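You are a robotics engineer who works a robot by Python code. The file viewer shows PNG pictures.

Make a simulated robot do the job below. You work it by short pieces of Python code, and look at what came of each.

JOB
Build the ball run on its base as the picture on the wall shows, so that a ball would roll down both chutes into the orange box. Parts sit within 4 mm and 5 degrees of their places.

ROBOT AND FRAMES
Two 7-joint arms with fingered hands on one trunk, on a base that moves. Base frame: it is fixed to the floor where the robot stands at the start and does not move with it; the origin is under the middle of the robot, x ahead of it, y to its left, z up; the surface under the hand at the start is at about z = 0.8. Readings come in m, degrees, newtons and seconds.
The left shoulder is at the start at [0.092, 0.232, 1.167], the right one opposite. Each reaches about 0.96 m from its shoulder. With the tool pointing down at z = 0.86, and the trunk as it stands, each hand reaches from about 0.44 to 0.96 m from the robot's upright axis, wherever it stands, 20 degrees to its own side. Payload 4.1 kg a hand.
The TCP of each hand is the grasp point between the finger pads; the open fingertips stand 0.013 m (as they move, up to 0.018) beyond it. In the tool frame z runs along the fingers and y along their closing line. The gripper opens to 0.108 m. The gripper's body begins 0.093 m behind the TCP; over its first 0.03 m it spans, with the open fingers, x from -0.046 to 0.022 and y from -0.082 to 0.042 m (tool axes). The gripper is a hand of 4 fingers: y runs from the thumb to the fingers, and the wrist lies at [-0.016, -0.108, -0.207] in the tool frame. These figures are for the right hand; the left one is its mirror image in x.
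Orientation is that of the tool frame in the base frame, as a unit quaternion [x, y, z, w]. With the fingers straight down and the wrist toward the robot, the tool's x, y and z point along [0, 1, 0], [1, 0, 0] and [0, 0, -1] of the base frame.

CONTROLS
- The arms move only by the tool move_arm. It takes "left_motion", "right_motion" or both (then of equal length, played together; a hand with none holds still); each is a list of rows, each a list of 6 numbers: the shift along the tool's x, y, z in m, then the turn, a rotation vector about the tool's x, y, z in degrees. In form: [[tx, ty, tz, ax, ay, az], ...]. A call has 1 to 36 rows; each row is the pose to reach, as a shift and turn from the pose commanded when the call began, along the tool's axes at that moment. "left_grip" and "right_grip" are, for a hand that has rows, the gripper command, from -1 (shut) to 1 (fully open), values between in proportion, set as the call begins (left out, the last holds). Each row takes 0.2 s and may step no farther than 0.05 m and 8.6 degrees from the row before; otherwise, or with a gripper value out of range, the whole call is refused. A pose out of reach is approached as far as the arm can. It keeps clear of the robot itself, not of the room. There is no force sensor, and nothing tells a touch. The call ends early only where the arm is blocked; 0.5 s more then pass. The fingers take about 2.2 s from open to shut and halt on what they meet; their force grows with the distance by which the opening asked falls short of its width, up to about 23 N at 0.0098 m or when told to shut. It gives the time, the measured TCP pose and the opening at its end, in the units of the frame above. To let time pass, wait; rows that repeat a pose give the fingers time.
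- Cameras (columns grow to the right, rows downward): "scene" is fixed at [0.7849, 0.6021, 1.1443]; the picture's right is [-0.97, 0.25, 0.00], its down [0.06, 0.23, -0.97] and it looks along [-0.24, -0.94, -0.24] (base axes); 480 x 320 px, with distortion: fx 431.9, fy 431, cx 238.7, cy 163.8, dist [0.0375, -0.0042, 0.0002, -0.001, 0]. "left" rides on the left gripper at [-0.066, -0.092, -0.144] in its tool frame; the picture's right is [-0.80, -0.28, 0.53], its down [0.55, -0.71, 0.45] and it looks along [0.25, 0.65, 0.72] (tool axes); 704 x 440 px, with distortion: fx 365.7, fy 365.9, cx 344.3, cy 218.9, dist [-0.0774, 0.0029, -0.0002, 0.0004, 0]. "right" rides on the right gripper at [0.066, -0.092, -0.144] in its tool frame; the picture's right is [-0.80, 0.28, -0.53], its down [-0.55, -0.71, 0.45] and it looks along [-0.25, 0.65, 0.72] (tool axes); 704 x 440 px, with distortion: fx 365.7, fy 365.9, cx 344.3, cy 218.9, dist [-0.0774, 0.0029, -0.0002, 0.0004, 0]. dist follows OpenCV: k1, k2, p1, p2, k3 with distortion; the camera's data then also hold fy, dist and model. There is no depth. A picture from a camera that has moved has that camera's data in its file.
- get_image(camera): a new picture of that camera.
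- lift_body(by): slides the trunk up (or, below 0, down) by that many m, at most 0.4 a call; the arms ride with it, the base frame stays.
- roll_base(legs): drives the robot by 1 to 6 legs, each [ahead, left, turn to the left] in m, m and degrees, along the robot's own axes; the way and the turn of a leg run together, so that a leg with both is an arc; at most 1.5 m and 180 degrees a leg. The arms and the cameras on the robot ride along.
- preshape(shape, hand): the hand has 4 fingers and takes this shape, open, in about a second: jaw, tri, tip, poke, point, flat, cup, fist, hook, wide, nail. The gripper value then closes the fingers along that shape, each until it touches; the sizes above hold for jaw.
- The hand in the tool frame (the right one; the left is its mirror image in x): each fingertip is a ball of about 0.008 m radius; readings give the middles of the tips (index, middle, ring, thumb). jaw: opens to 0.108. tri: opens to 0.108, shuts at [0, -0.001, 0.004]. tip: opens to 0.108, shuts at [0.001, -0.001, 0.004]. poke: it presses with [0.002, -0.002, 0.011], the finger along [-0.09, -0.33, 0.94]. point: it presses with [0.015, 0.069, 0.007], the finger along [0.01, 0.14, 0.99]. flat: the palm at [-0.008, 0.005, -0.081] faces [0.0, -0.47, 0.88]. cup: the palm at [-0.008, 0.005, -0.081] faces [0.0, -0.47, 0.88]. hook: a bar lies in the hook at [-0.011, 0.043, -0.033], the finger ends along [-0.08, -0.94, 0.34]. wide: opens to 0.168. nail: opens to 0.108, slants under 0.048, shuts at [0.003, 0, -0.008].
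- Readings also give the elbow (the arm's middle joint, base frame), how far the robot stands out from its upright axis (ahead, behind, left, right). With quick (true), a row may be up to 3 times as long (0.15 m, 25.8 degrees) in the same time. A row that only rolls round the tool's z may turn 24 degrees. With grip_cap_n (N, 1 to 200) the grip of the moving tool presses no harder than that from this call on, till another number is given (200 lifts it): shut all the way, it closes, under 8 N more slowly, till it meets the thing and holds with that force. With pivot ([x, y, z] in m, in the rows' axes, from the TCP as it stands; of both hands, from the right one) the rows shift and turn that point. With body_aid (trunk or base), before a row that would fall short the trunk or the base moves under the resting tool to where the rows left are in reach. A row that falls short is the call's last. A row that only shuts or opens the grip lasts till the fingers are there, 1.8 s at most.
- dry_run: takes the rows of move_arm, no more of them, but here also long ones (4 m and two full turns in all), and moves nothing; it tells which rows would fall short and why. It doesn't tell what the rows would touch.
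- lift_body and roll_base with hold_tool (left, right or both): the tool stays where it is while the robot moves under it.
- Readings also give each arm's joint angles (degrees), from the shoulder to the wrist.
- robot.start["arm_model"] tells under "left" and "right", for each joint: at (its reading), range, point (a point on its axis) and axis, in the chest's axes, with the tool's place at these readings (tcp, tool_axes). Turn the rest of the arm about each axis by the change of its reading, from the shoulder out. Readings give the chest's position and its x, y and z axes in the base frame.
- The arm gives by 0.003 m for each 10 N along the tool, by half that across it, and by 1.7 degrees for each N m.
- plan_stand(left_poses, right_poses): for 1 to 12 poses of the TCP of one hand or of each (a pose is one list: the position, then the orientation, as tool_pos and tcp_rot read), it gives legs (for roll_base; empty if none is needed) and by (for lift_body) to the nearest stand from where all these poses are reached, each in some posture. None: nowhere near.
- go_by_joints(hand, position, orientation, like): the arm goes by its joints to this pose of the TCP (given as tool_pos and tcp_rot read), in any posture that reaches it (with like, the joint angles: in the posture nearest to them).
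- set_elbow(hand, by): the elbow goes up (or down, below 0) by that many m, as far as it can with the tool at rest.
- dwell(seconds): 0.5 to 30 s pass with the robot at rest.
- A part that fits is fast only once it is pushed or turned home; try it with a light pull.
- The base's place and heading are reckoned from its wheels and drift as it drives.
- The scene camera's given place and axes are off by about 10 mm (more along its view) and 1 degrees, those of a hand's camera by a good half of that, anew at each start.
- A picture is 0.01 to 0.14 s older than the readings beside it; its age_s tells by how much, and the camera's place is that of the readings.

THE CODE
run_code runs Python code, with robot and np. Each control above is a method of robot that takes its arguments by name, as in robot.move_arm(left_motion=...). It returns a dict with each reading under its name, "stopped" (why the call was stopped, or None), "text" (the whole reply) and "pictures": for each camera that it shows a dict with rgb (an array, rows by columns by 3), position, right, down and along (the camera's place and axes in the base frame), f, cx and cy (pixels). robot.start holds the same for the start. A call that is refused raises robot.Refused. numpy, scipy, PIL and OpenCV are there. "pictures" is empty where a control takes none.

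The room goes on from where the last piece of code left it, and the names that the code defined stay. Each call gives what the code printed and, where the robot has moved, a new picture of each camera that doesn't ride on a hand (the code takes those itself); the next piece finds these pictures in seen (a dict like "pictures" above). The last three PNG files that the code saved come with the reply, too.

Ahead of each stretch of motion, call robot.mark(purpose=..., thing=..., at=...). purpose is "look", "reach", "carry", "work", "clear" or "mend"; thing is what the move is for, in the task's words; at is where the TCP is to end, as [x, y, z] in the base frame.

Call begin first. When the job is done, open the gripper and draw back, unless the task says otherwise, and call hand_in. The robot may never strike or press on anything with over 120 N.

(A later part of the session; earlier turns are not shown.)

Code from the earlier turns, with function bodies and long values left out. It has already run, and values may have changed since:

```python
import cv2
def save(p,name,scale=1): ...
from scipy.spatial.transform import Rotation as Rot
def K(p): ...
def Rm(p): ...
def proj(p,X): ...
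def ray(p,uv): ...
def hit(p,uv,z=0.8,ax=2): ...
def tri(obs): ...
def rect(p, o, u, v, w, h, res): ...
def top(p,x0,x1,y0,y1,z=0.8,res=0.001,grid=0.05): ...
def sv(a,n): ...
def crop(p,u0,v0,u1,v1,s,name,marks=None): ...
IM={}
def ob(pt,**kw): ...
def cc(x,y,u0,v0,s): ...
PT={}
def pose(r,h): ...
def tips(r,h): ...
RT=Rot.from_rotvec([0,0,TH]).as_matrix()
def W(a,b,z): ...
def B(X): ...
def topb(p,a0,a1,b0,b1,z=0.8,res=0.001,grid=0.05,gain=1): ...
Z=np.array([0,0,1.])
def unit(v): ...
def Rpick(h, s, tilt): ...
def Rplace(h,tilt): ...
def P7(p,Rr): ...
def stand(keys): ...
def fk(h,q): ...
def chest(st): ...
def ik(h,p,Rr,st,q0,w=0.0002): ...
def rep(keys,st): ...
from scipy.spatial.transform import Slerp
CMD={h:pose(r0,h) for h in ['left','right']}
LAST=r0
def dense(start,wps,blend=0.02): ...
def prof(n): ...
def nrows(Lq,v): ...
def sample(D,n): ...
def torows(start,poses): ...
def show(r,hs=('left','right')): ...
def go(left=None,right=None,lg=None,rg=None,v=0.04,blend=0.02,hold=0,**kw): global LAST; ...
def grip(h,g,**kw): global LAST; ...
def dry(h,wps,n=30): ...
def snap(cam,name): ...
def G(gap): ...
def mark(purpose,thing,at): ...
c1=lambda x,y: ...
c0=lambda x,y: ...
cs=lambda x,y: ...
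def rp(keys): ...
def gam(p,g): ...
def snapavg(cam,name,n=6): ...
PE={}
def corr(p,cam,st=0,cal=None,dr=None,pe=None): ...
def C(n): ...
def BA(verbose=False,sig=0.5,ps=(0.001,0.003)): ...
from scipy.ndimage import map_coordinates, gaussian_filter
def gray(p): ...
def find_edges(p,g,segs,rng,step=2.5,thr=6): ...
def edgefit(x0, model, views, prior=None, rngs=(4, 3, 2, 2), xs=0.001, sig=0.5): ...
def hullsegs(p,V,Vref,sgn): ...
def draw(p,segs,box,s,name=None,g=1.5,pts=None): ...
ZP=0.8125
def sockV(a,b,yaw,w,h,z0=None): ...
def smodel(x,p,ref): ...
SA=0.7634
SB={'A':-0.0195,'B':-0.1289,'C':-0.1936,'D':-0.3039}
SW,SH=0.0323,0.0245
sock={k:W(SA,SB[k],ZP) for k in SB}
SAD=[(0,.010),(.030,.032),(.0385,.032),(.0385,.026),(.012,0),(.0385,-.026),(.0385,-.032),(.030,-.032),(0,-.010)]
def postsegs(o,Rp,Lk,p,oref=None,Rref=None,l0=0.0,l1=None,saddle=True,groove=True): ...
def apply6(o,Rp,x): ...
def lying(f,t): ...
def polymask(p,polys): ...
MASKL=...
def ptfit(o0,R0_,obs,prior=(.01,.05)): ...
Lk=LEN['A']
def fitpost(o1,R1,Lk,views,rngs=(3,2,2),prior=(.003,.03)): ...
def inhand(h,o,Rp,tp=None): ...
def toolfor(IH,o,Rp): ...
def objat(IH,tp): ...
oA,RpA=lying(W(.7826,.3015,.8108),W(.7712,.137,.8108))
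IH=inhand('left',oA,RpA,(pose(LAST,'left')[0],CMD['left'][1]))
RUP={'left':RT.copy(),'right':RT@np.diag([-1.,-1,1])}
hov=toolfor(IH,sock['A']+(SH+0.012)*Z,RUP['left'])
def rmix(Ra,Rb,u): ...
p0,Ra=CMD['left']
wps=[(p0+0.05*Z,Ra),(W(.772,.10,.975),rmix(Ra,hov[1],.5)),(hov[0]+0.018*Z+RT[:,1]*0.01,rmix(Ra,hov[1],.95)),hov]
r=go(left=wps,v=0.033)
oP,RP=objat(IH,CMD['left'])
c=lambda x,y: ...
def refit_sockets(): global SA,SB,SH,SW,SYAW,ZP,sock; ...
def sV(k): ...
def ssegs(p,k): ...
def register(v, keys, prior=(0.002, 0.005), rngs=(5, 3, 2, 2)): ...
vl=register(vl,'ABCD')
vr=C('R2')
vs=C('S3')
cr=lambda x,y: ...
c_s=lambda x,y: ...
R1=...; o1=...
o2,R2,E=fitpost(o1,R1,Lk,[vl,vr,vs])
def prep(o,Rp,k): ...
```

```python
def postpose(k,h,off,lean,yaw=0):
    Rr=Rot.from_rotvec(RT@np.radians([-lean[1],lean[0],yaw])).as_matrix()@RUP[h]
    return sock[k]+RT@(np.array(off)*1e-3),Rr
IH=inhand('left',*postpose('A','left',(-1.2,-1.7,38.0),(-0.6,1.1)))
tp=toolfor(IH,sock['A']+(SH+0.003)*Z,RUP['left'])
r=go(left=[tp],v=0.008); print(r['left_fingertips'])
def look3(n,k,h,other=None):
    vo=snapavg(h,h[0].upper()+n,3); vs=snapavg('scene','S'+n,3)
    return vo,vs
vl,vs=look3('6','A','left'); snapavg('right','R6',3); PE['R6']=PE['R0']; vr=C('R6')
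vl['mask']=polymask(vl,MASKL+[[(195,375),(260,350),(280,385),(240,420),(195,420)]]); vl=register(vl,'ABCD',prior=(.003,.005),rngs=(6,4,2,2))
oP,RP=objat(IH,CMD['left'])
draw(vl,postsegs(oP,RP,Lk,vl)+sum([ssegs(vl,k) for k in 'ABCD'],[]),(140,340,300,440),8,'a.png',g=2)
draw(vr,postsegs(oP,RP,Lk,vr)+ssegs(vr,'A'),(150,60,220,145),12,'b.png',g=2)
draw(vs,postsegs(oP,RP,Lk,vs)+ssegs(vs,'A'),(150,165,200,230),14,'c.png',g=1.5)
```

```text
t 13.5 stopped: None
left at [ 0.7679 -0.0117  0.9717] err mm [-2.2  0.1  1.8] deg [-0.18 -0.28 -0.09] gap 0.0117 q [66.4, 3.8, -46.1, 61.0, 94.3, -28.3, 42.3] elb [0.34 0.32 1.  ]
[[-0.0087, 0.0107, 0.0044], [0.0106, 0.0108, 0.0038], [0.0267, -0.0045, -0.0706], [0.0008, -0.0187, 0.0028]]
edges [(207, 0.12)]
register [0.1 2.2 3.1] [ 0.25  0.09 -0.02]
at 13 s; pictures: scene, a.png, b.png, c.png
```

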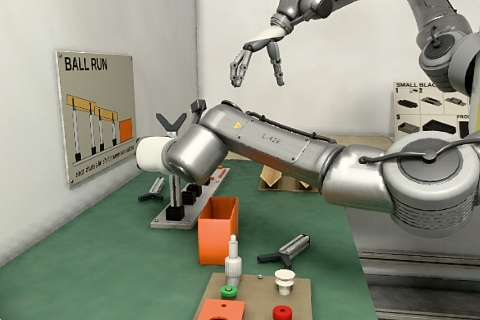

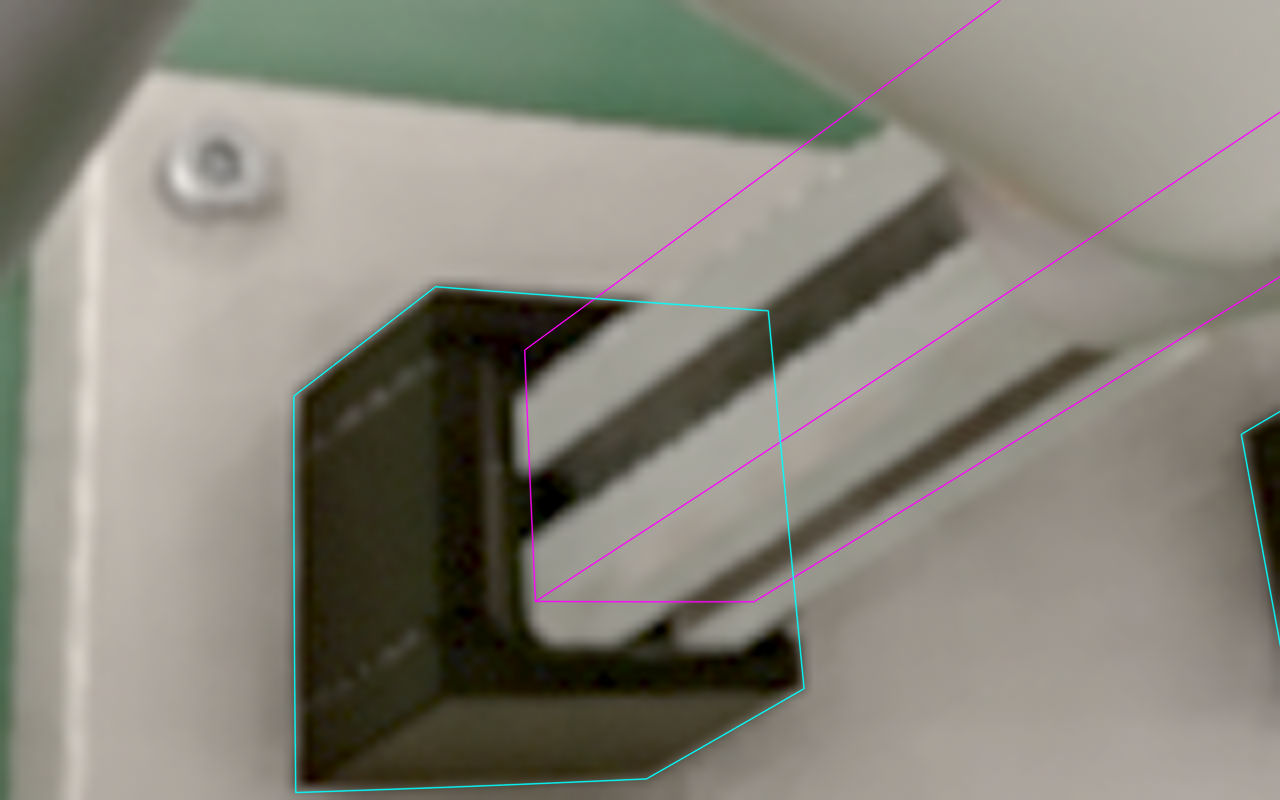

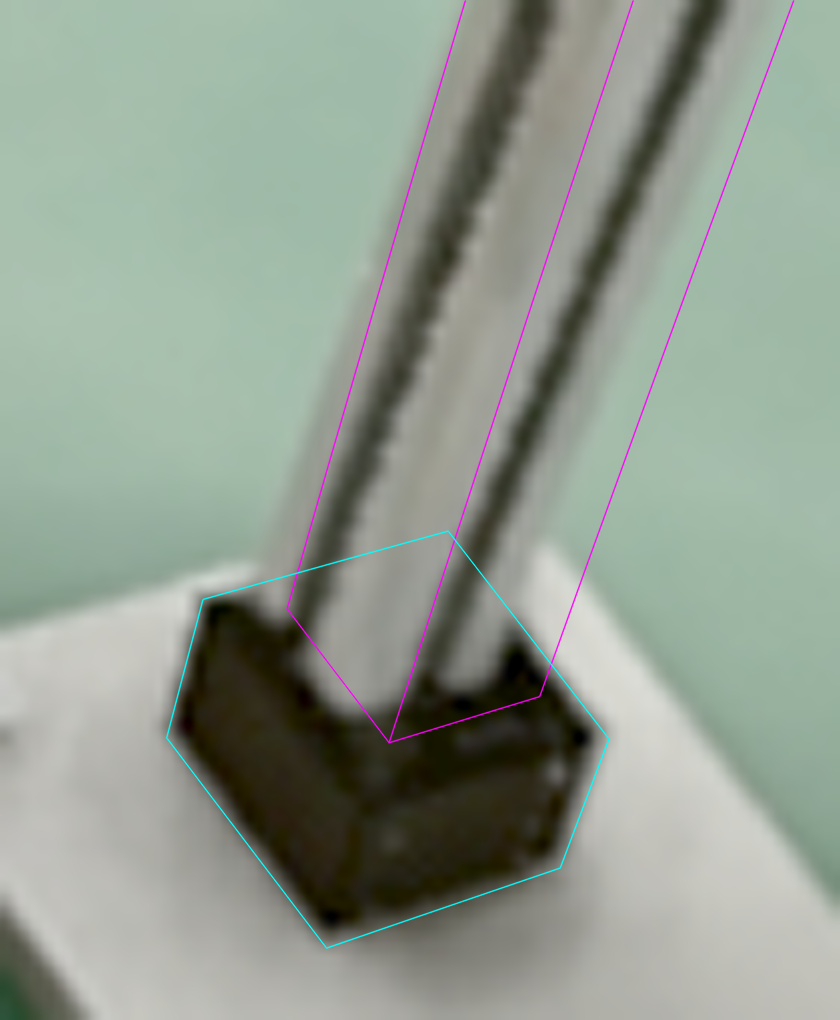

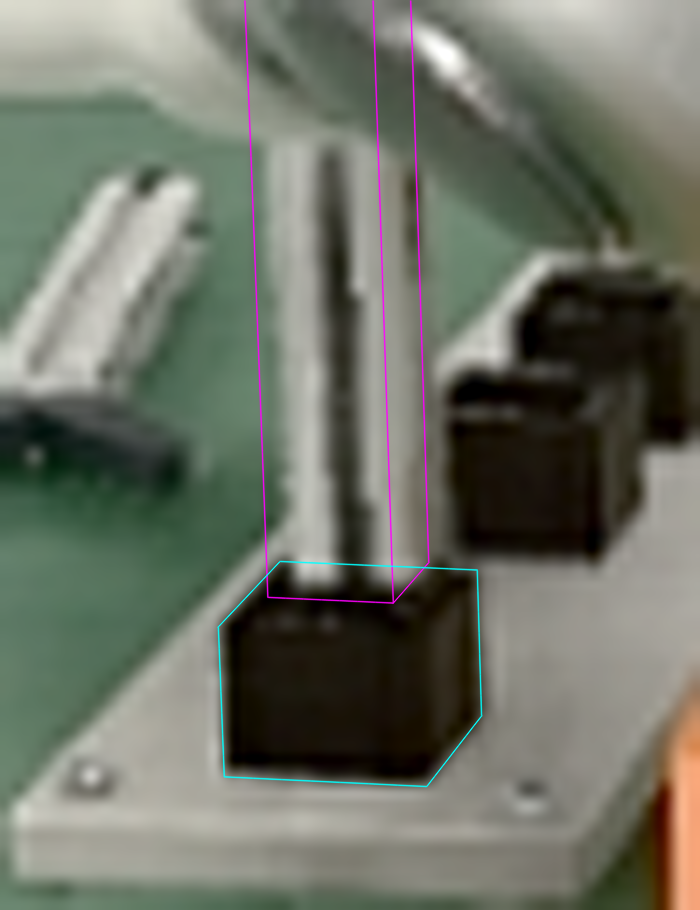

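```python
def postsegs(o,Rp,Lk,p,oref=None,Rref=None,l0=0.002,l1=None,saddle=True,foot=True):
    oref=o if oref is None else oref; Rref=Rp if Rref is None else Rref
    c=Rref.T@(p['position']-oref); T=lambda *v:o+Rp@np.array(v); h=0.010; e=0.0095; sg=[]; l1=Lk if l1 is None else l1
    vx={1:c[0]>h,-1:c[0]<-h}; vy={1:c[1]>h,-1:c[1]<-h}
    for i in(1,-1):
        for j in(1,-1):
            if vx[i]!=vy[j]: sg.append((T(i*e,j*e,l0),T(i*e,j*e,l1),0))
    if foot:
        for i in(1,-1):
            for a,b in((-.0085,-.004),(.004,.0085)):
                if vx[i]: sg.append((T(i*h,a,l0),T(i*h,b,l0),0))
                if vy[i]: sg.append((T(a,i*h,l0),T(b,i*h,l0),0))
    if saddle:
        j=1 if c[1]>0 else -1
        for (l,w),(l2,w2) in zip(SAD[:-1],SAD[1:]):
            n=np.array([l2-l,0,-(w2-w)]); side=(c-np.array([w,0,Lk+l]))@n>0   # side face seen -> outline is the back edge
            y=-j*.004 if side else j*.004
            sg.append((T(w,y,Lk+l),T(w2,y,Lk+l2),1 if False else 0))
    return sg
a=np.hstack([IM[n][0]['rgb'][150:440,160:560] for n in ['L5','L6']])
d=np.abs(IM['L5'][0]['rgb'].astype(int)-IM['L6'][0]['rgb']).clip(0,85).astype(np.uint8)*3
sv(cv2.resize(d[100:440,150:560],None,fx=3,fy=3),'c.png')
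vl['mask']=polymask(vl,MASKL)
vs['mask']=polymask(vs,[[(130,135),(240,135),(240,176),(130,176)]])
vr['mask']=polymask(vr,[[(170,0),(205,10),(206,44),(185,46)]])
o1,R1=postpose('A','left',(-2.5,1.5,28.5),(1,-0.3))
o2,R2,E=fitpost(o1,R1,Lk,[vl,vr,vs],rngs=(4,3,2,2)); prep(o2,R2,'A')
draw(vl,postsegs(o2,R2,Lk,vl)+sum([ssegs(vl,k) for k in 'ABCD'],[]),(160,140,560,440),3.5 and 4,'a.png',g=1.2,pts=[e[2] for e in E[0]])
a=draw(vr,postsegs(o2,R2,Lk,vr)+ssegs(vr,'A'),(150,0,250,140),7,g=1.2,pts=[e[2] for e in E[1]])
b=draw(vs,postsegs(o2,R2,Lk,vs)+ssegs(vs,'A'),(140,95,210,235),7,g=1.2,pts=[e[2] for e in E[2]])
sv(np.hstack([a,b]),'b.png')
```

```text
edges [(228, 0.2), (48, 0.35), (47, 0.39)]
foot-socket mm [-2.5 -1.4 25.5] lean a,b deg [ 1.67 -1.57] yaw 0.33
at 13 s; pictures: c.png, a.png, b.png
```

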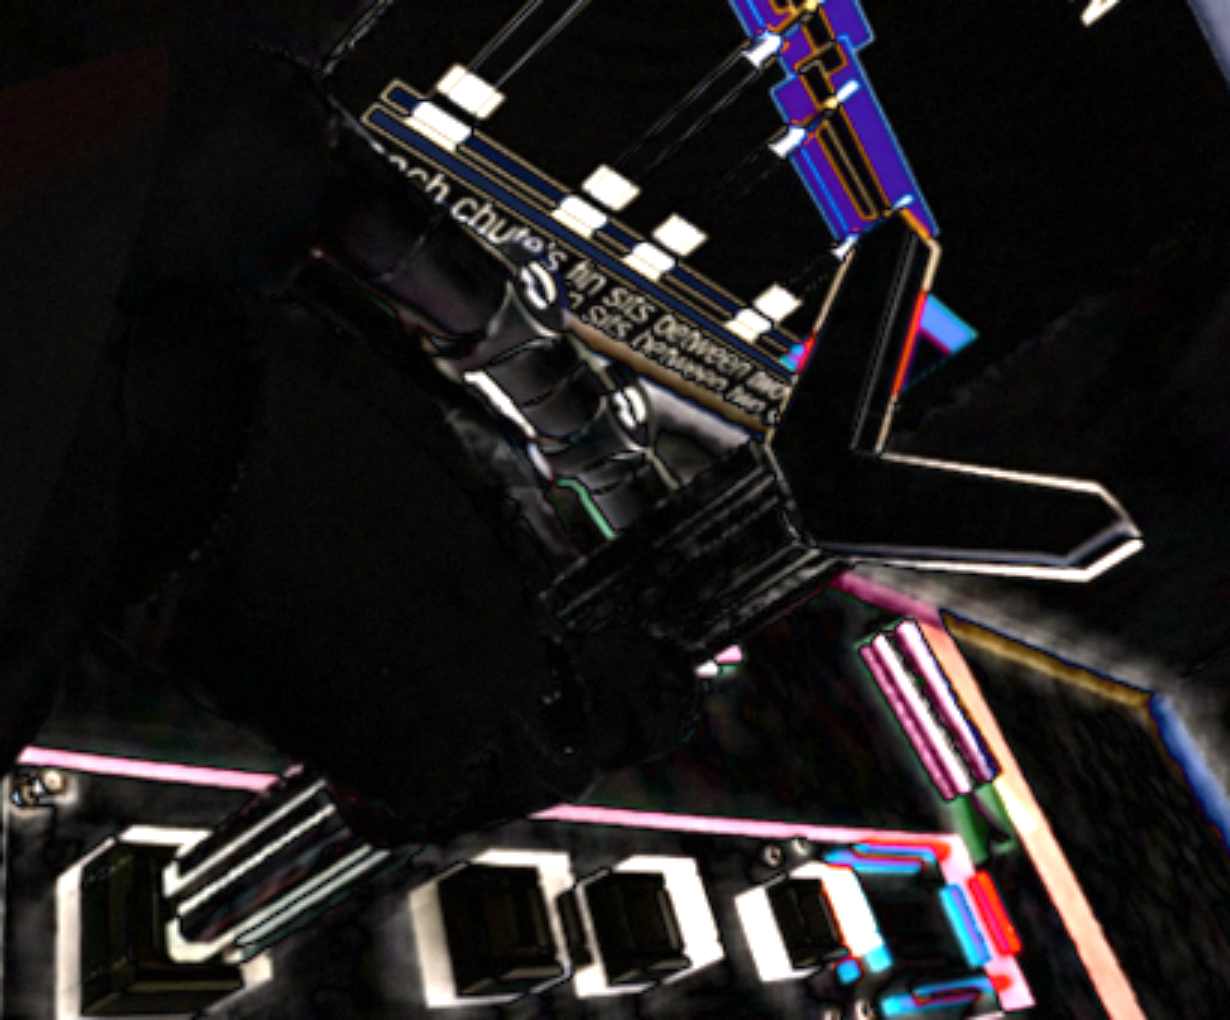

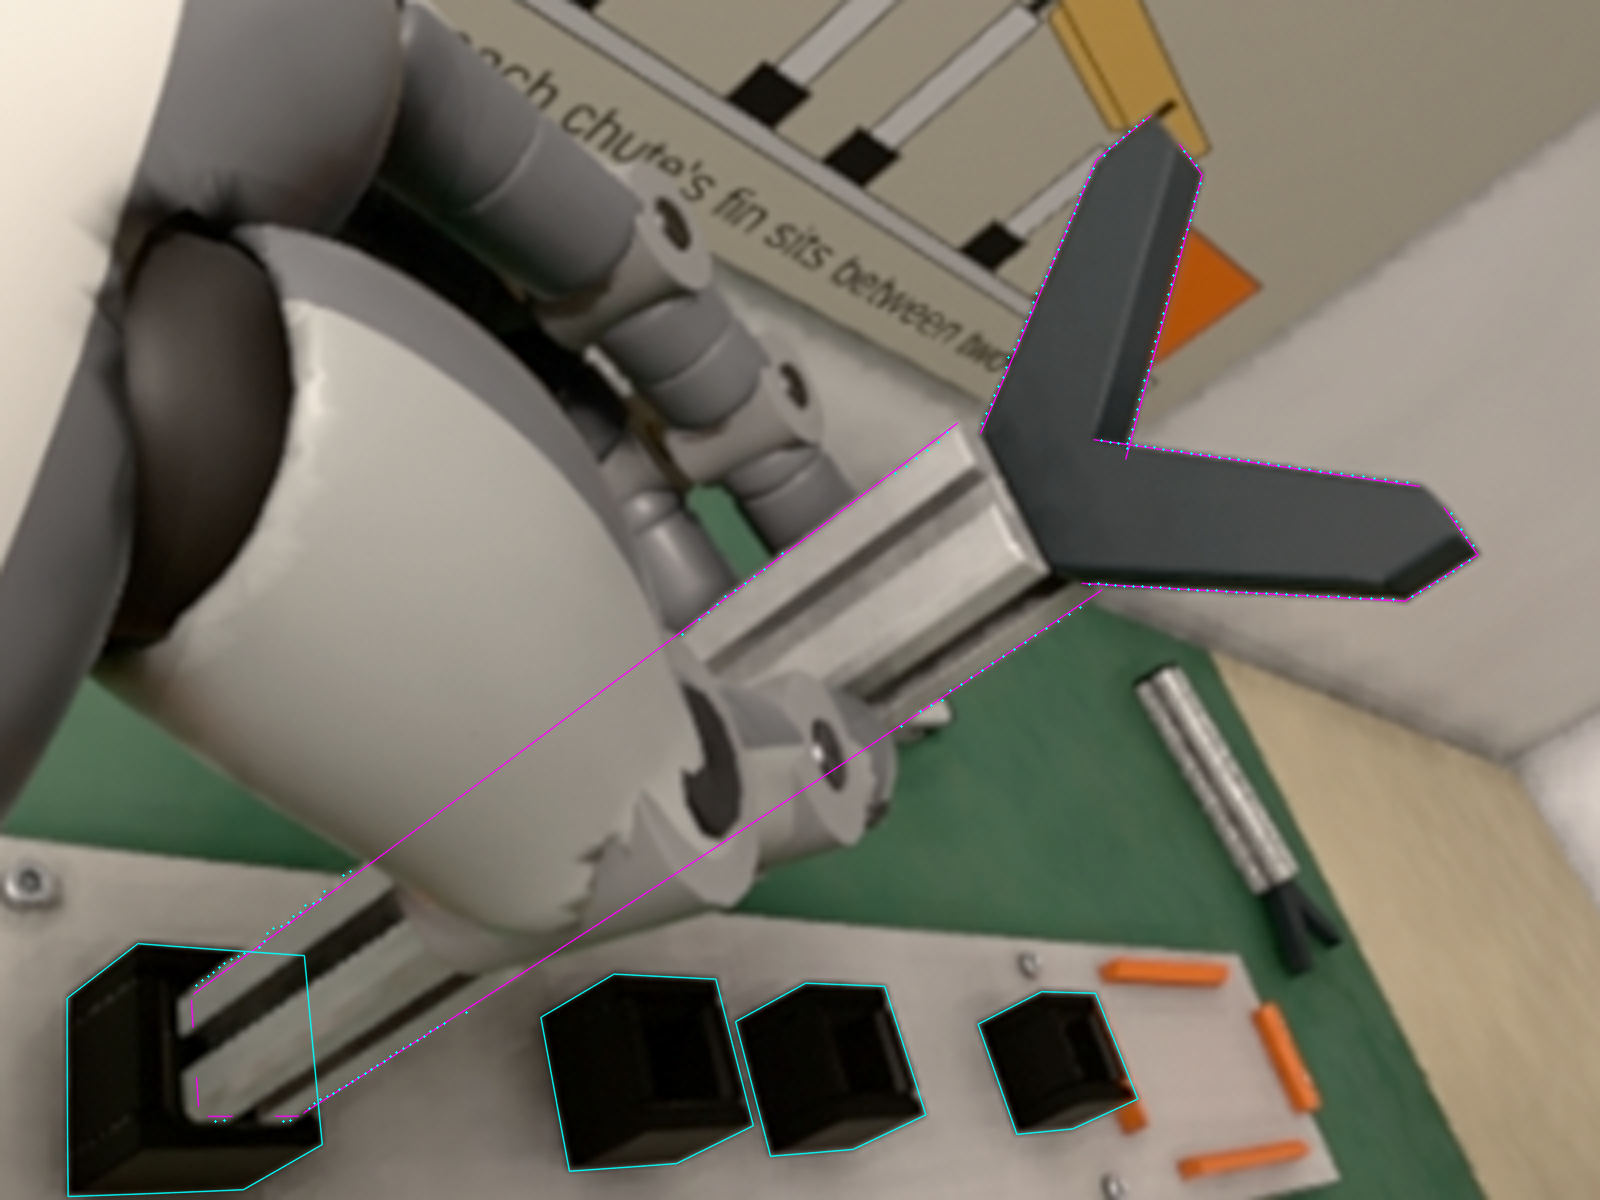

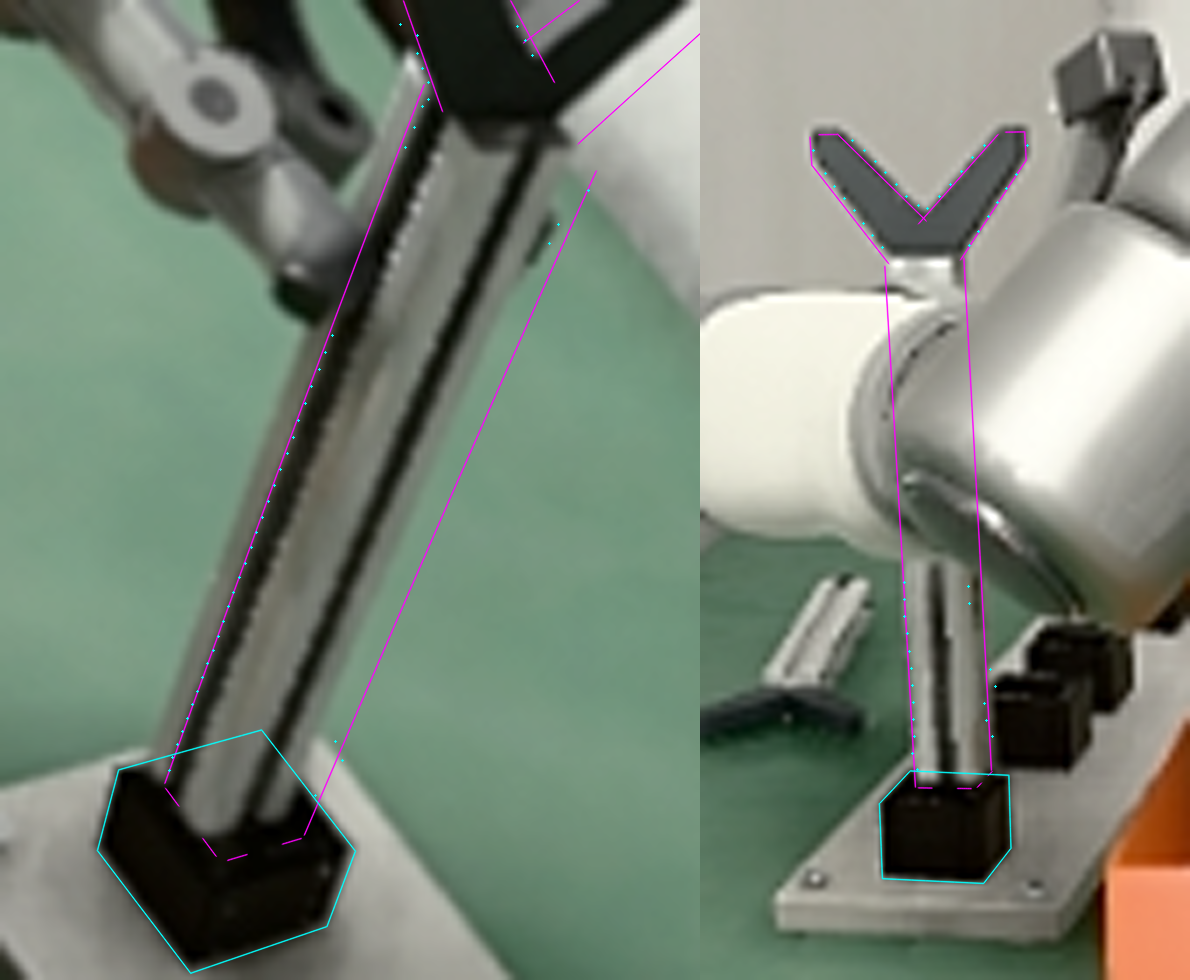

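```python
def gray(p):
    a=p['rgb'].astype(float)
    if p.get('chan')=='green': return gaussian_filter(400*(a[...,1]-(a[...,0]+a[...,2])/2)/(a.mean(2)+25),0.6)
    return gaussian_filter(a.mean(2),0.5)
vr2=dict(vr); vr2['chan']='green'; vr2['kw']=dict(saddle=False,foot=False,l0=0.02,l1=0.11); vr2.pop('mask')
vr3=dict(vr); vr3['kw']=dict(l0=Lk-0.001,foot=False)
o1,R1=postpose('A','left',(-2.5,2,28.0),(1,-0.3))
o2,R2,E=fitpost(o1,R1,Lk,[vl,vr2,vs,vr3],rngs=(3,3,2,2)); prep(o2,R2,'A')
draw(vl,postsegs(o2,R2,Lk,vl)+sum([ssegs(vl,k) for k in 'ABCD'],[]),(160,350,290,440),8,'a.png',g=2,pts=[e[2] for e in E[0]])
a=draw(vr,postsegs(o2,R2,Lk,vr)+ssegs(vr,'A'),(150,0,250,140),7,g=1.2,pts=[e[2] for e in E[1]])
b=draw(vs,postsegs(o2,R2,Lk,vs)+ssegs(vs,'A'),(140,95,210,235),7,g=1.2,pts=[e[2] for e in E[2]])
sv(np.hstack([a,b]),'b.png')
```

```text
edges [(232, 0.16), (41, 0.64), (46, 0.28), (8, 0.31)]
foot-socket mm [-4.9  3.4 26. ] lean a,b deg [ 2.23 -2.79] yaw 0.19
at 13 s; pictures: a.png, b.png
```

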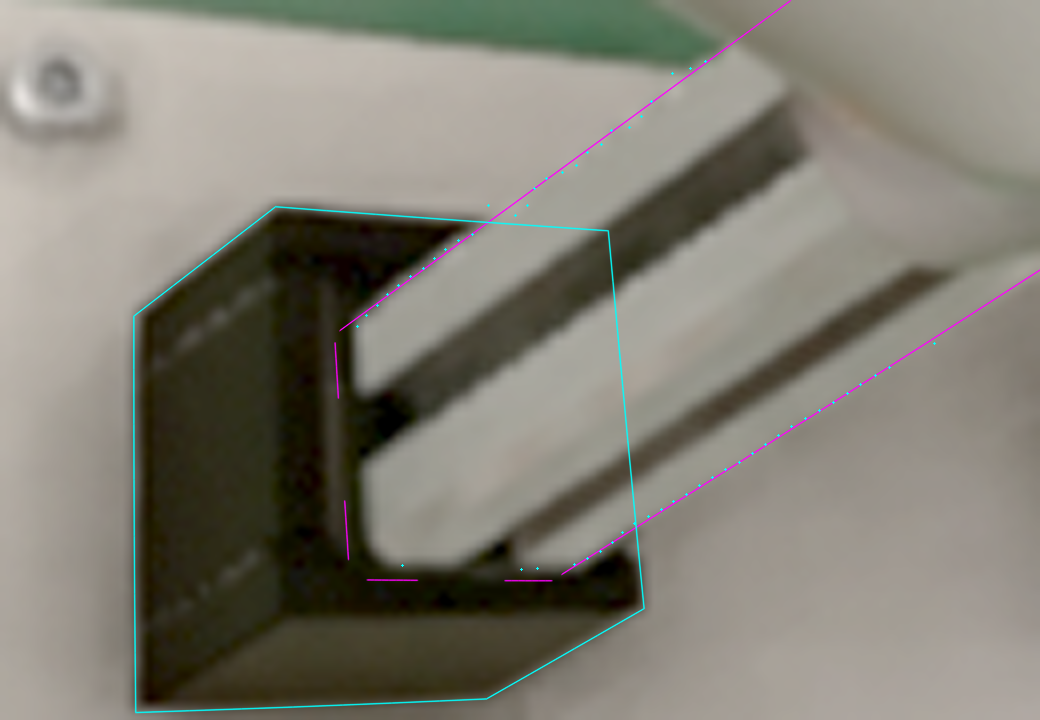

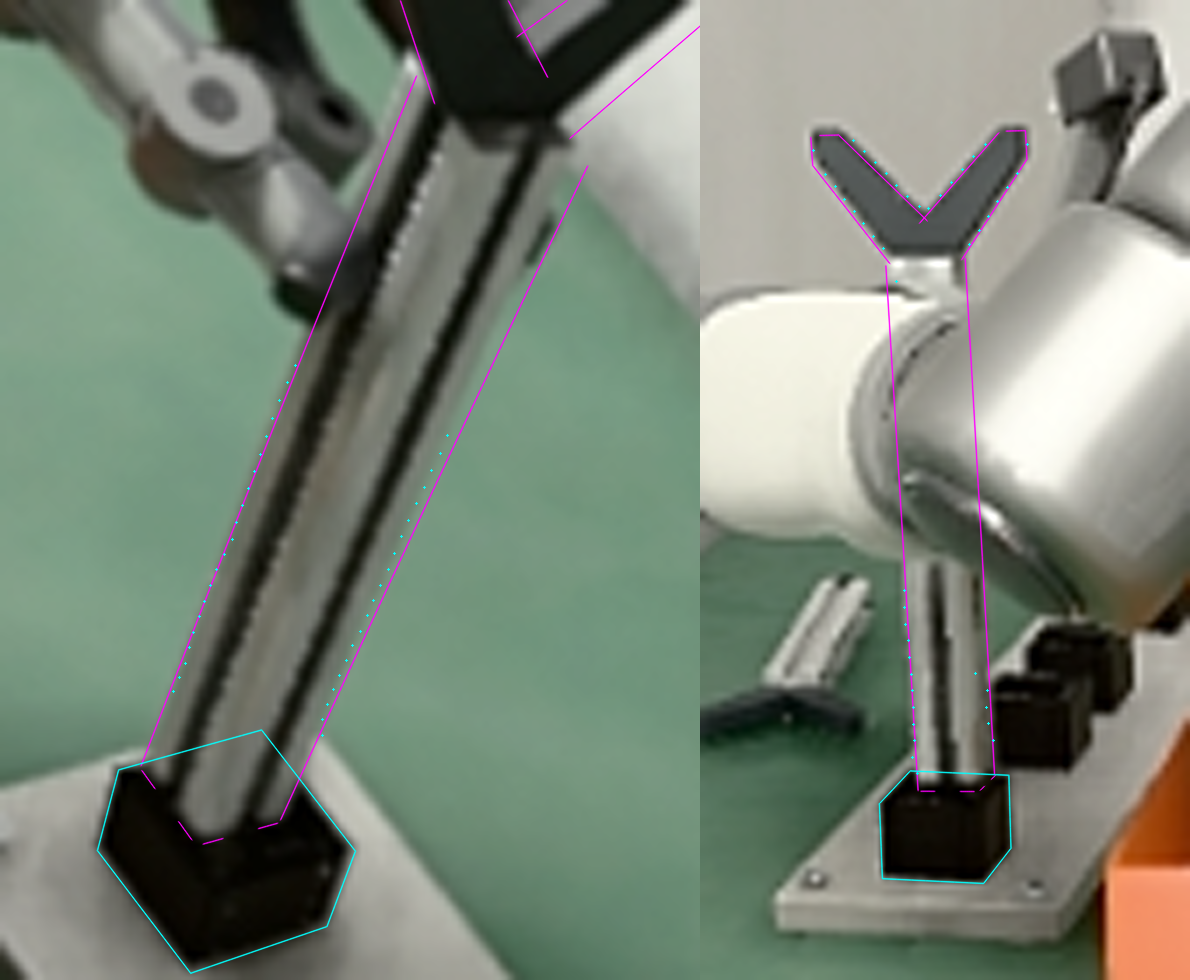

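```python
o1,R1=postpose('A','left',(-3.5,3,28.0),(1.5,-1))
vr2['kw']=dict(saddle=False,foot=False,l0=0.02,l1=0.11)
o3,R3,E=fitpost(o1,R1,Lk,[vr2,vs,vr3],rngs=(2,2,2),prior=(.003,.02)); prep(o3,R3,'A')
a=draw(vr,postsegs(o3,R3,Lk,vr)+ssegs(vr,'A'),(150,0,250,140),7,g=1.2,pts=[e[2] for e in E[0]+E[2]])
b=draw(vs,postsegs(o3,R3,Lk,vs)+ssegs(vs,'A'),(140,95,210,235),7,g=1.2,pts=[e[2] for e in E[1]])
sv(np.hstack([a,b]),'b.png')
draw(vl,postsegs(o3,R3,Lk,vl)+sum([ssegs(vl,k) for k in 'ABCD'],[]),(160,140,560,440),3,'a.png',g=1.5)
```

```text
edges [(42, 0.11), (53, 0.27), (6, 0.37)]
foot-socket mm [-2.5  4.4 28.2] lean a,b deg [ 1.08 -2.46] yaw 14.27
at 13 s; pictures: b.png, a.png
```

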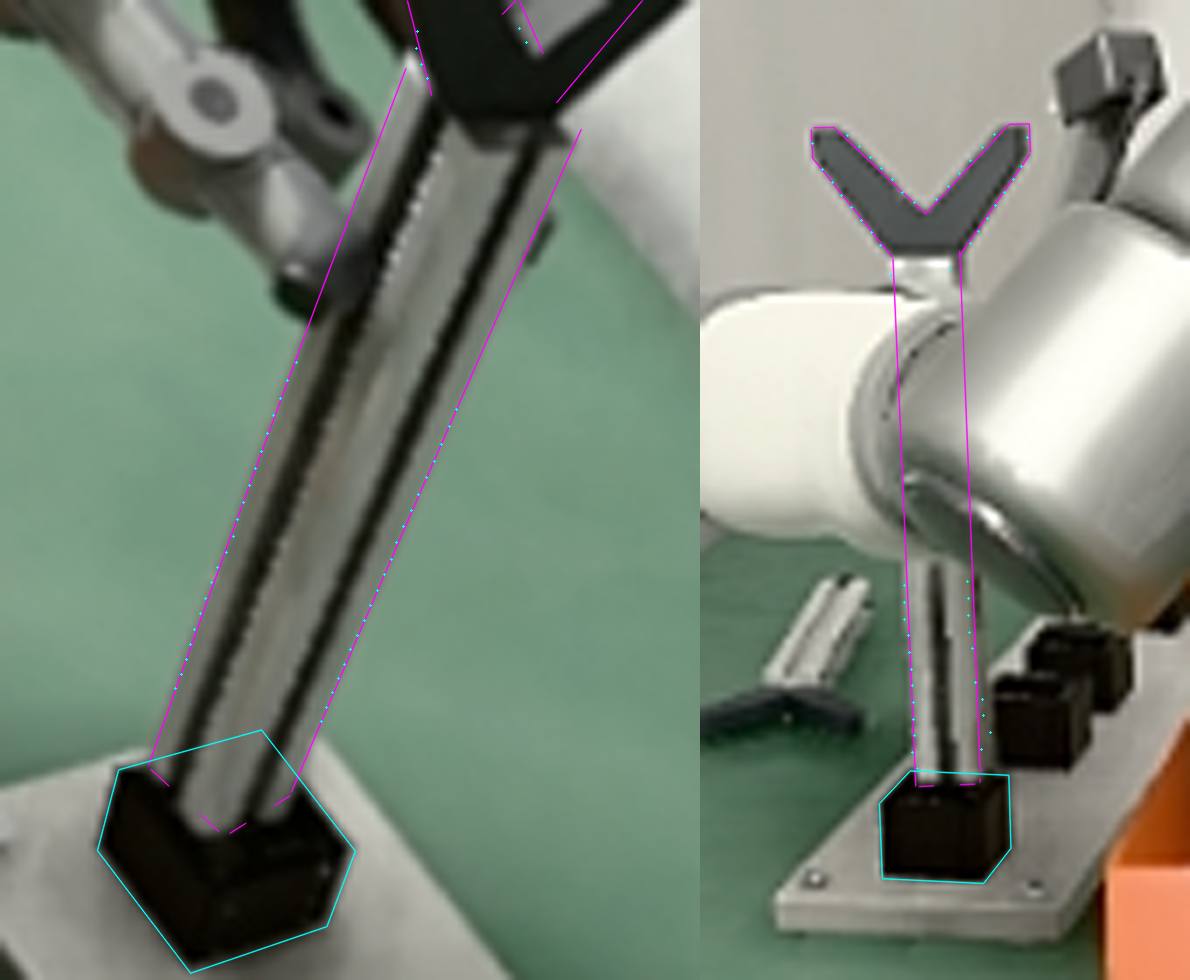

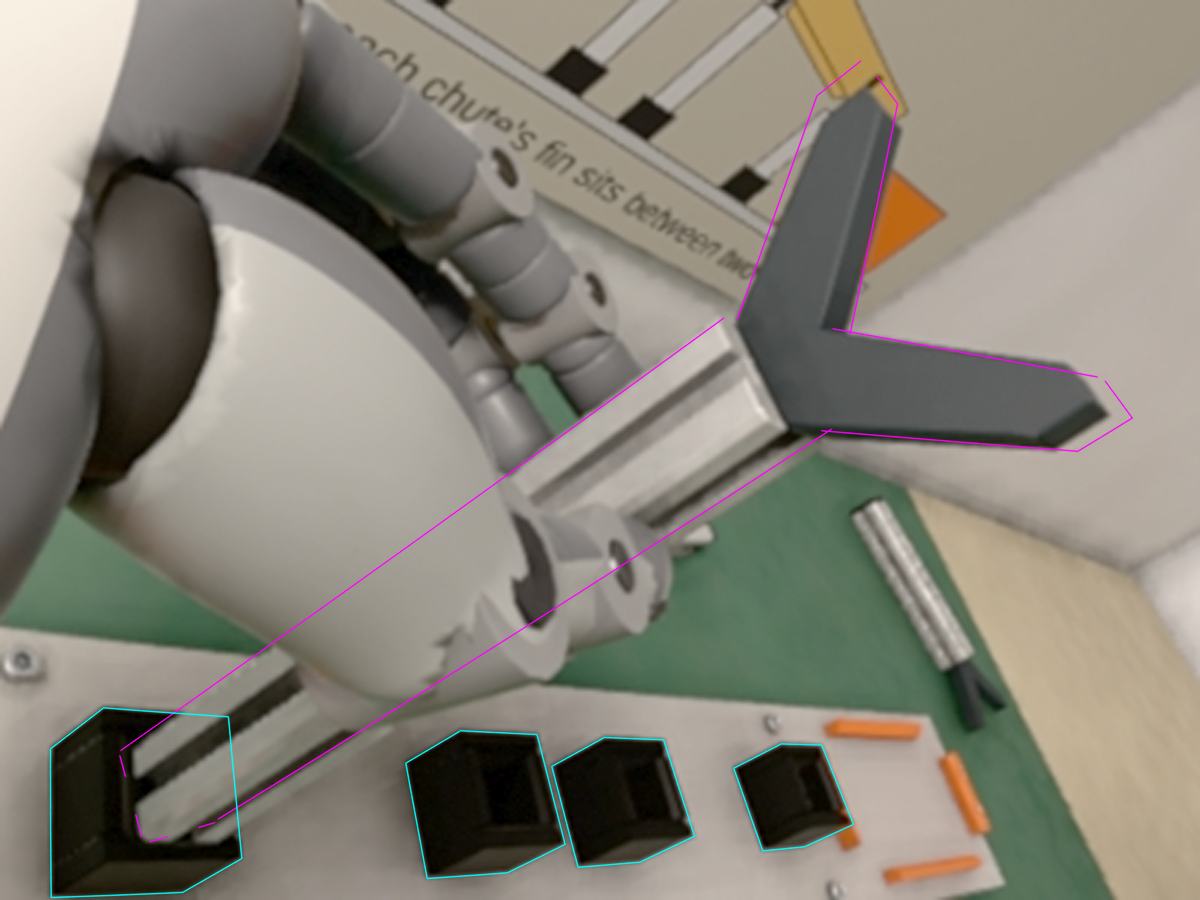

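```python
def fitpost(o1,R1,Lk,views,rngs=(3,2,2),prior=(.003,.003,.003,.03,.03,.03)):
    def m(x,p,ref): return postsegs(*apply6(o1,R1,x),Lk,p,*apply6(o1,R1,ref),**p.get('kw',{}))
    x,E=edgefit(np.zeros(6),m,views,prior=lambda x:x/np.array(prior),rngs=rngs)
    return apply6(o1,R1,x)+(E,)
vlf=dict(vl); vlf['kw']=dict(saddle=False,l1=0.06)
o1,R1=postpose('A','left',(-3.8,3.2,28.0),(1.5,-2))
o3,R3,E=fitpost(o1,R1,Lk,[vr2,vs,vr3,vlf],rngs=(2,2,2),prior=(.003,.003,.0005,.02,.02,.0005)); prep(o3,R3,'A')
a=draw(vr,postsegs(o3,R3,Lk,vr)+ssegs(vr,'A'),(150,0,250,140),7,g=1.2,pts=[e[2] for e in E[0]+E[2]])
b=draw(vs,postsegs(o3,R3,Lk,vs)+ssegs(vs,'A'),(140,95,210,235),7,g=1.2,pts=[e[2] for e in E[1]])
sv(np.hstack([a,b]),'b.png')
draw(vl,postsegs(o3,R3,Lk,vl)+sum([ssegs(vl,k) for k in 'ABCD'],[]),(160,140,560,440),3,'a.png',g=1.5)
```

```text
edges [(42, 0.58), (47, 0.11), (13, 0.11), (49, 0.18)]
foot-socket mm [-4.3  2.3 27.8] lean a,b deg [ 1.62 -1.74] yaw 0.02
at 13 s; pictures: b.png, a.png
```

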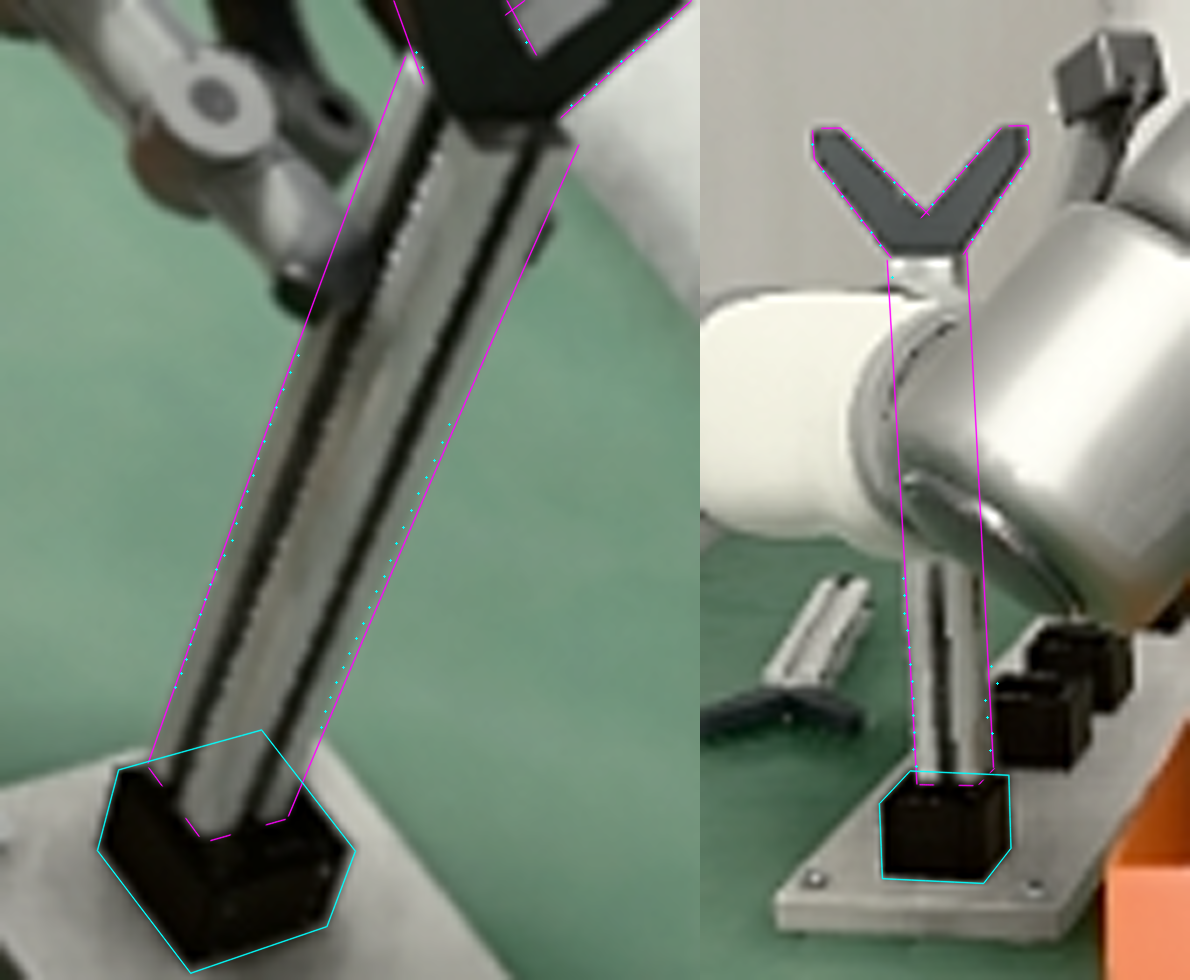

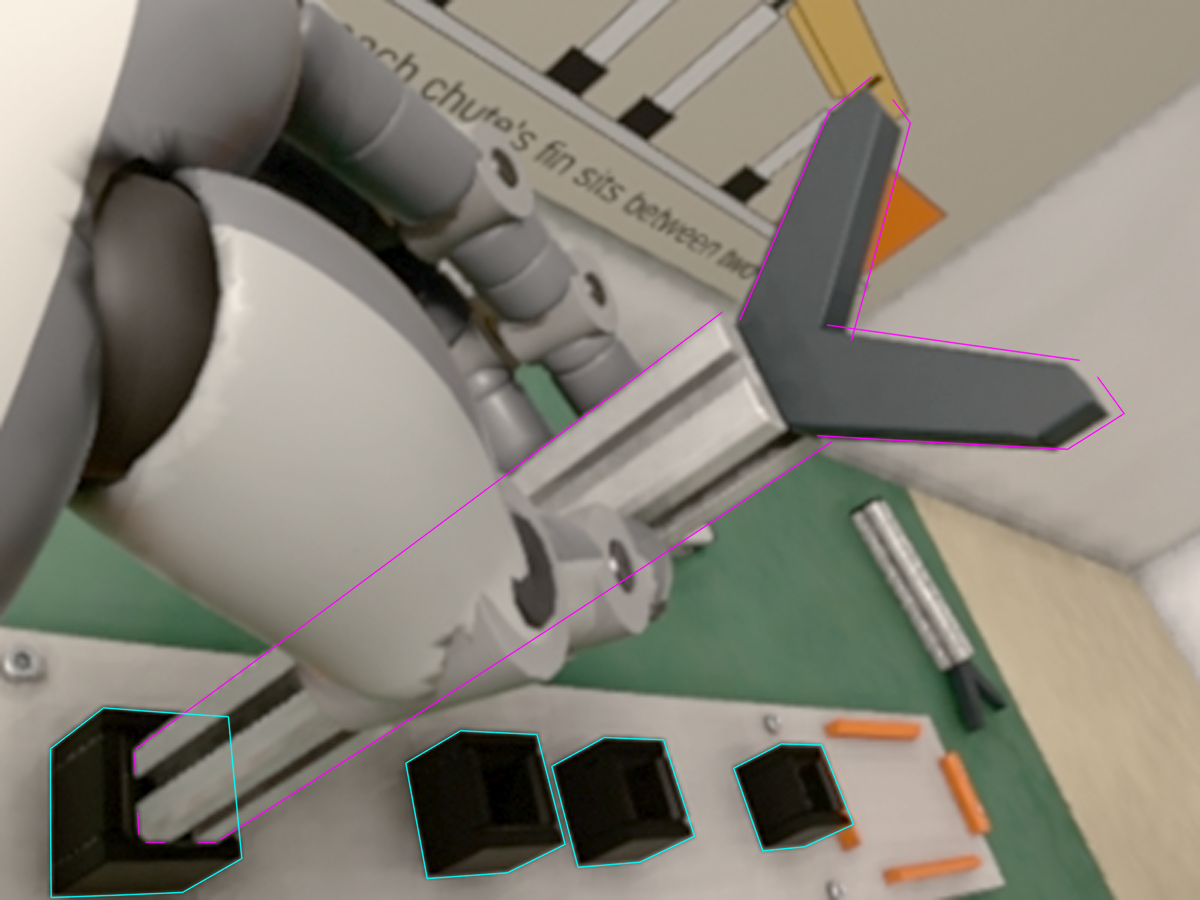

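```python
IH=inhand('left',o3,R3)
tp=toolfor(IH,sock['A']+(SH+0.0015)*Z,RUP['left'])
r=go(left=[tp],v=0.004); print(r['left_fingertips'])
def checkA(n,z):
    global vl,vr,vs
    vl,vs=look3(n,'A','left'); snapavg('right','R'+n,3); PE['R'+n]=PE['R0']; vr=C('R'+n)
    vl['mask']=polymask(vl,MASKL+[[(195,375),(260,350),(280,385),(240,420),(195,420)]]); vl=register(vl,'ABCD',prior=(.003,.005),rngs=(6,4,2,2))
    vl['mask']=polymask(vl,MASKL); vs['mask']=polymask(vs,[[(130,135),(240,135),(240,178),(130,178)]]); vr['mask']=polymask(vr,[[(170,0),(205,10),(206,46),(185,48)]])
    vr2=dict(vr); vr2['chan']='green'; vr2['kw']=dict(saddle=False,foot=False,l0=0.02,l1=0.11); vr2.pop('mask')
    vr3=dict(vr); vr3['kw']=dict(l0=Lk-0.001,foot=False); vlf=dict(vl); vlf['kw']=dict(saddle=False,l1=0.06)
    o1,R1=postpose('A','left',(0,0,z),(0,0))
    o3,R3,E=fitpost(o1,R1,Lk,[vr2,vs,vr3,vlf],rngs=(3,2,2),prior=(.003,.003,.0005,.02,.02,.0005)); prep(o3,R3,'A')
    a=draw(vr,postsegs(o3,R3,Lk,vr)+ssegs(vr,'A'),(150,0,250,140),7,g=1.2,pts=[e[2] for e in E[0]+E[2]])
    b=draw(vs,postsegs(o3,R3,Lk,vs)+ssegs(vs,'A'),(140,95,210,235),7,g=1.2,pts=[e[2] for e in E[1]])
    sv(np.hstack([a,b]),'b.png')
    draw(vl,postsegs(o3,R3,Lk,vl)+ssegs(vl,'A'),(160,350,290,440),8,'a.png',g=2,pts=[e[2] for e in E[3]])
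    return o3,R3
o3,R3=checkA('7',26)
```

```text
t 15.2 stopped: None
left at [ 0.7687 -0.0094  0.9699] err mm [-2.   0.8  1.8] deg [-0.05 -0.02 -0.26] gap 0.0112 q [65.2, 2.7, -43.1, 59.4, 97.1, -29.1, 36.4] elb [0.33 0.32 1.  ]
[[-0.0087, 0.0107, 0.0044], [0.0102, 0.0111, 0.0043], [0.0267, -0.0045, -0.0706], [0.0008, -0.0187, 0.0028]]
edges [(197, 0.1)]
register [-0.3  2.6  4.3] [ 0.31  0.11 -0.02]
edges [(43, 0.52), (36, 0.06), (12, 0.09), (39, 0.16)]
foot-socket mm [ 2.4  0.4 26. ] lean a,b deg [-0.82  0.28] yaw 0.0
at 15 s; pictures: scene, b.png, a.png
```

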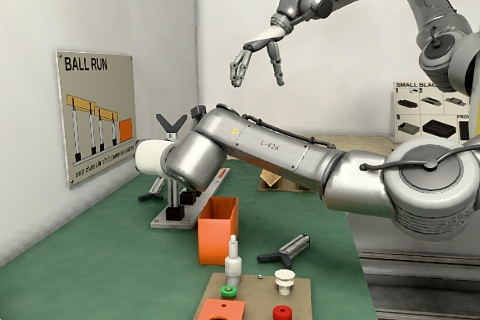

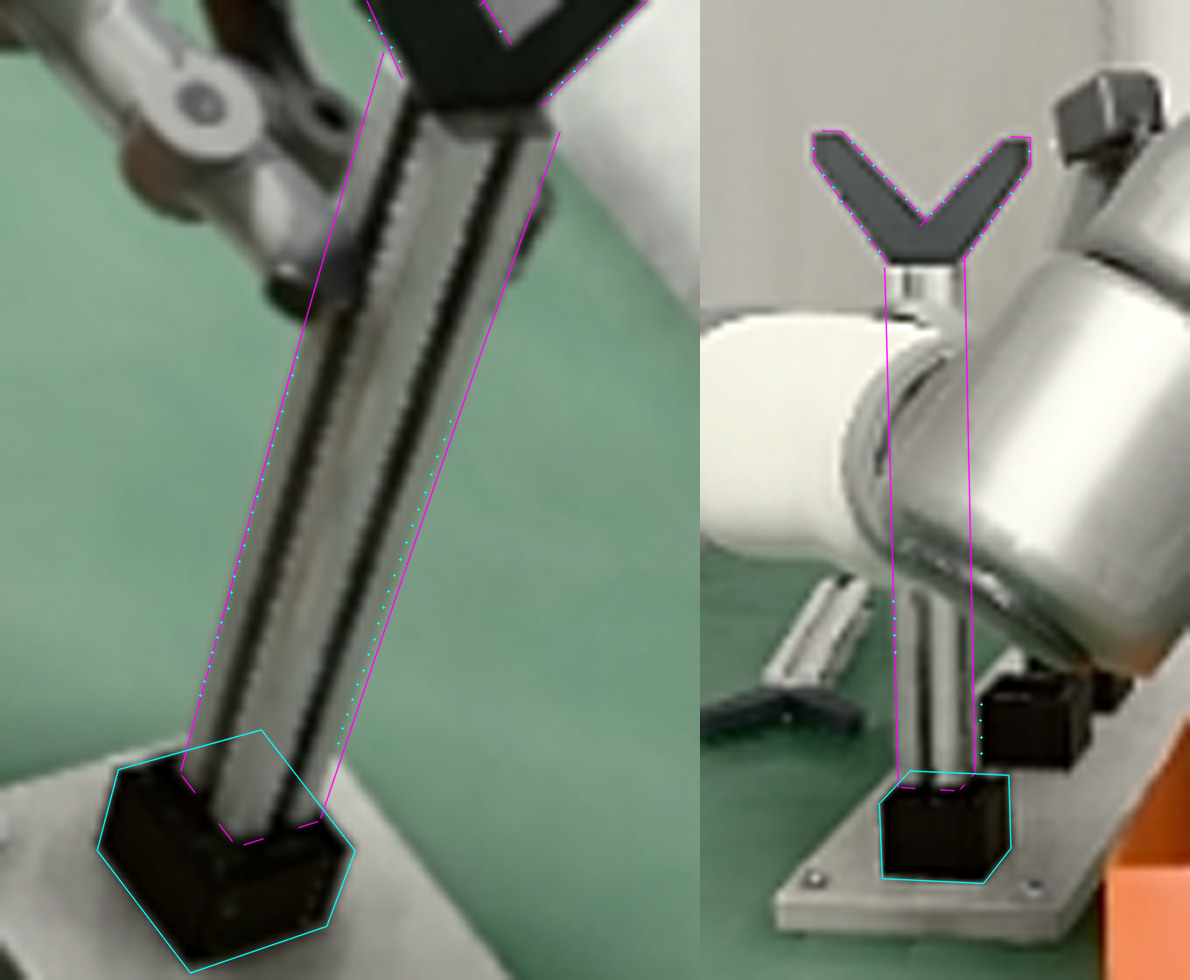

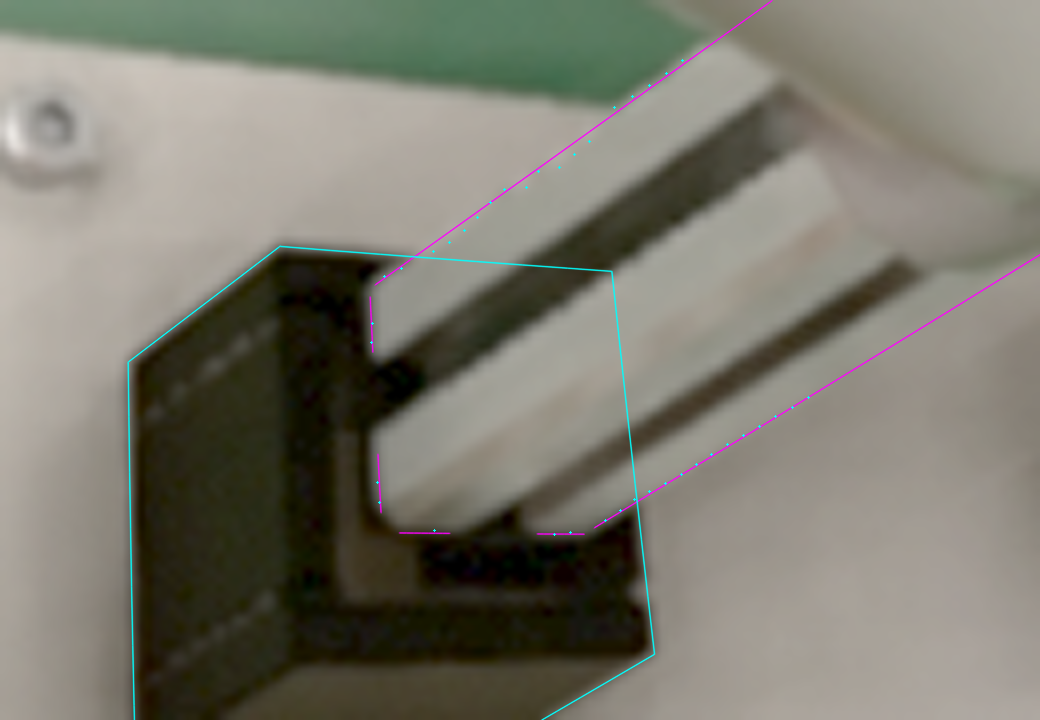

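```python
p0,Ra=CMD['left']; A_=RT[:,0]; B_=RT[:,1]
p1=p0-0.0018*A_-0.0003*B_
r=go(left=[(p1,Ra),(p1-0.010*Z,Ra)],v=0.003,blend=0); print(r['left_fingertips'])
o3,R3=checkA('8',16)
```

```text
t 17.1 stopped: None
left at [ 0.7669 -0.0099  0.9594] err mm [-2.   0.6  1.3] deg [-0.05 -0.02 -0.26] gap 0.0115 q [64.3, 2.3, -42.7, 59.0, 97.3, -29.2, 34.9] elb [0.33 0.32 0.99]
[[-0.0087, 0.0107, 0.0044], [0.0102, 0.0111, 0.0043], [0.0267, -0.0045, -0.0706], [0.0008, -0.0187, 0.0028]]
edges [(219, 0.1)]
register [-1.5  1.   3.8] [ 0.34  0.19 -0.01]
edges [(39, 0.42), (47, 0.09), (23, 0.1), (36, 0.29)]
foot-socket mm [ 0.6 -0.2 15.9] lean a,b deg [-0.84  0.35] yaw 0.0
at 17 s; pictures: scene, b.png, a.png
```

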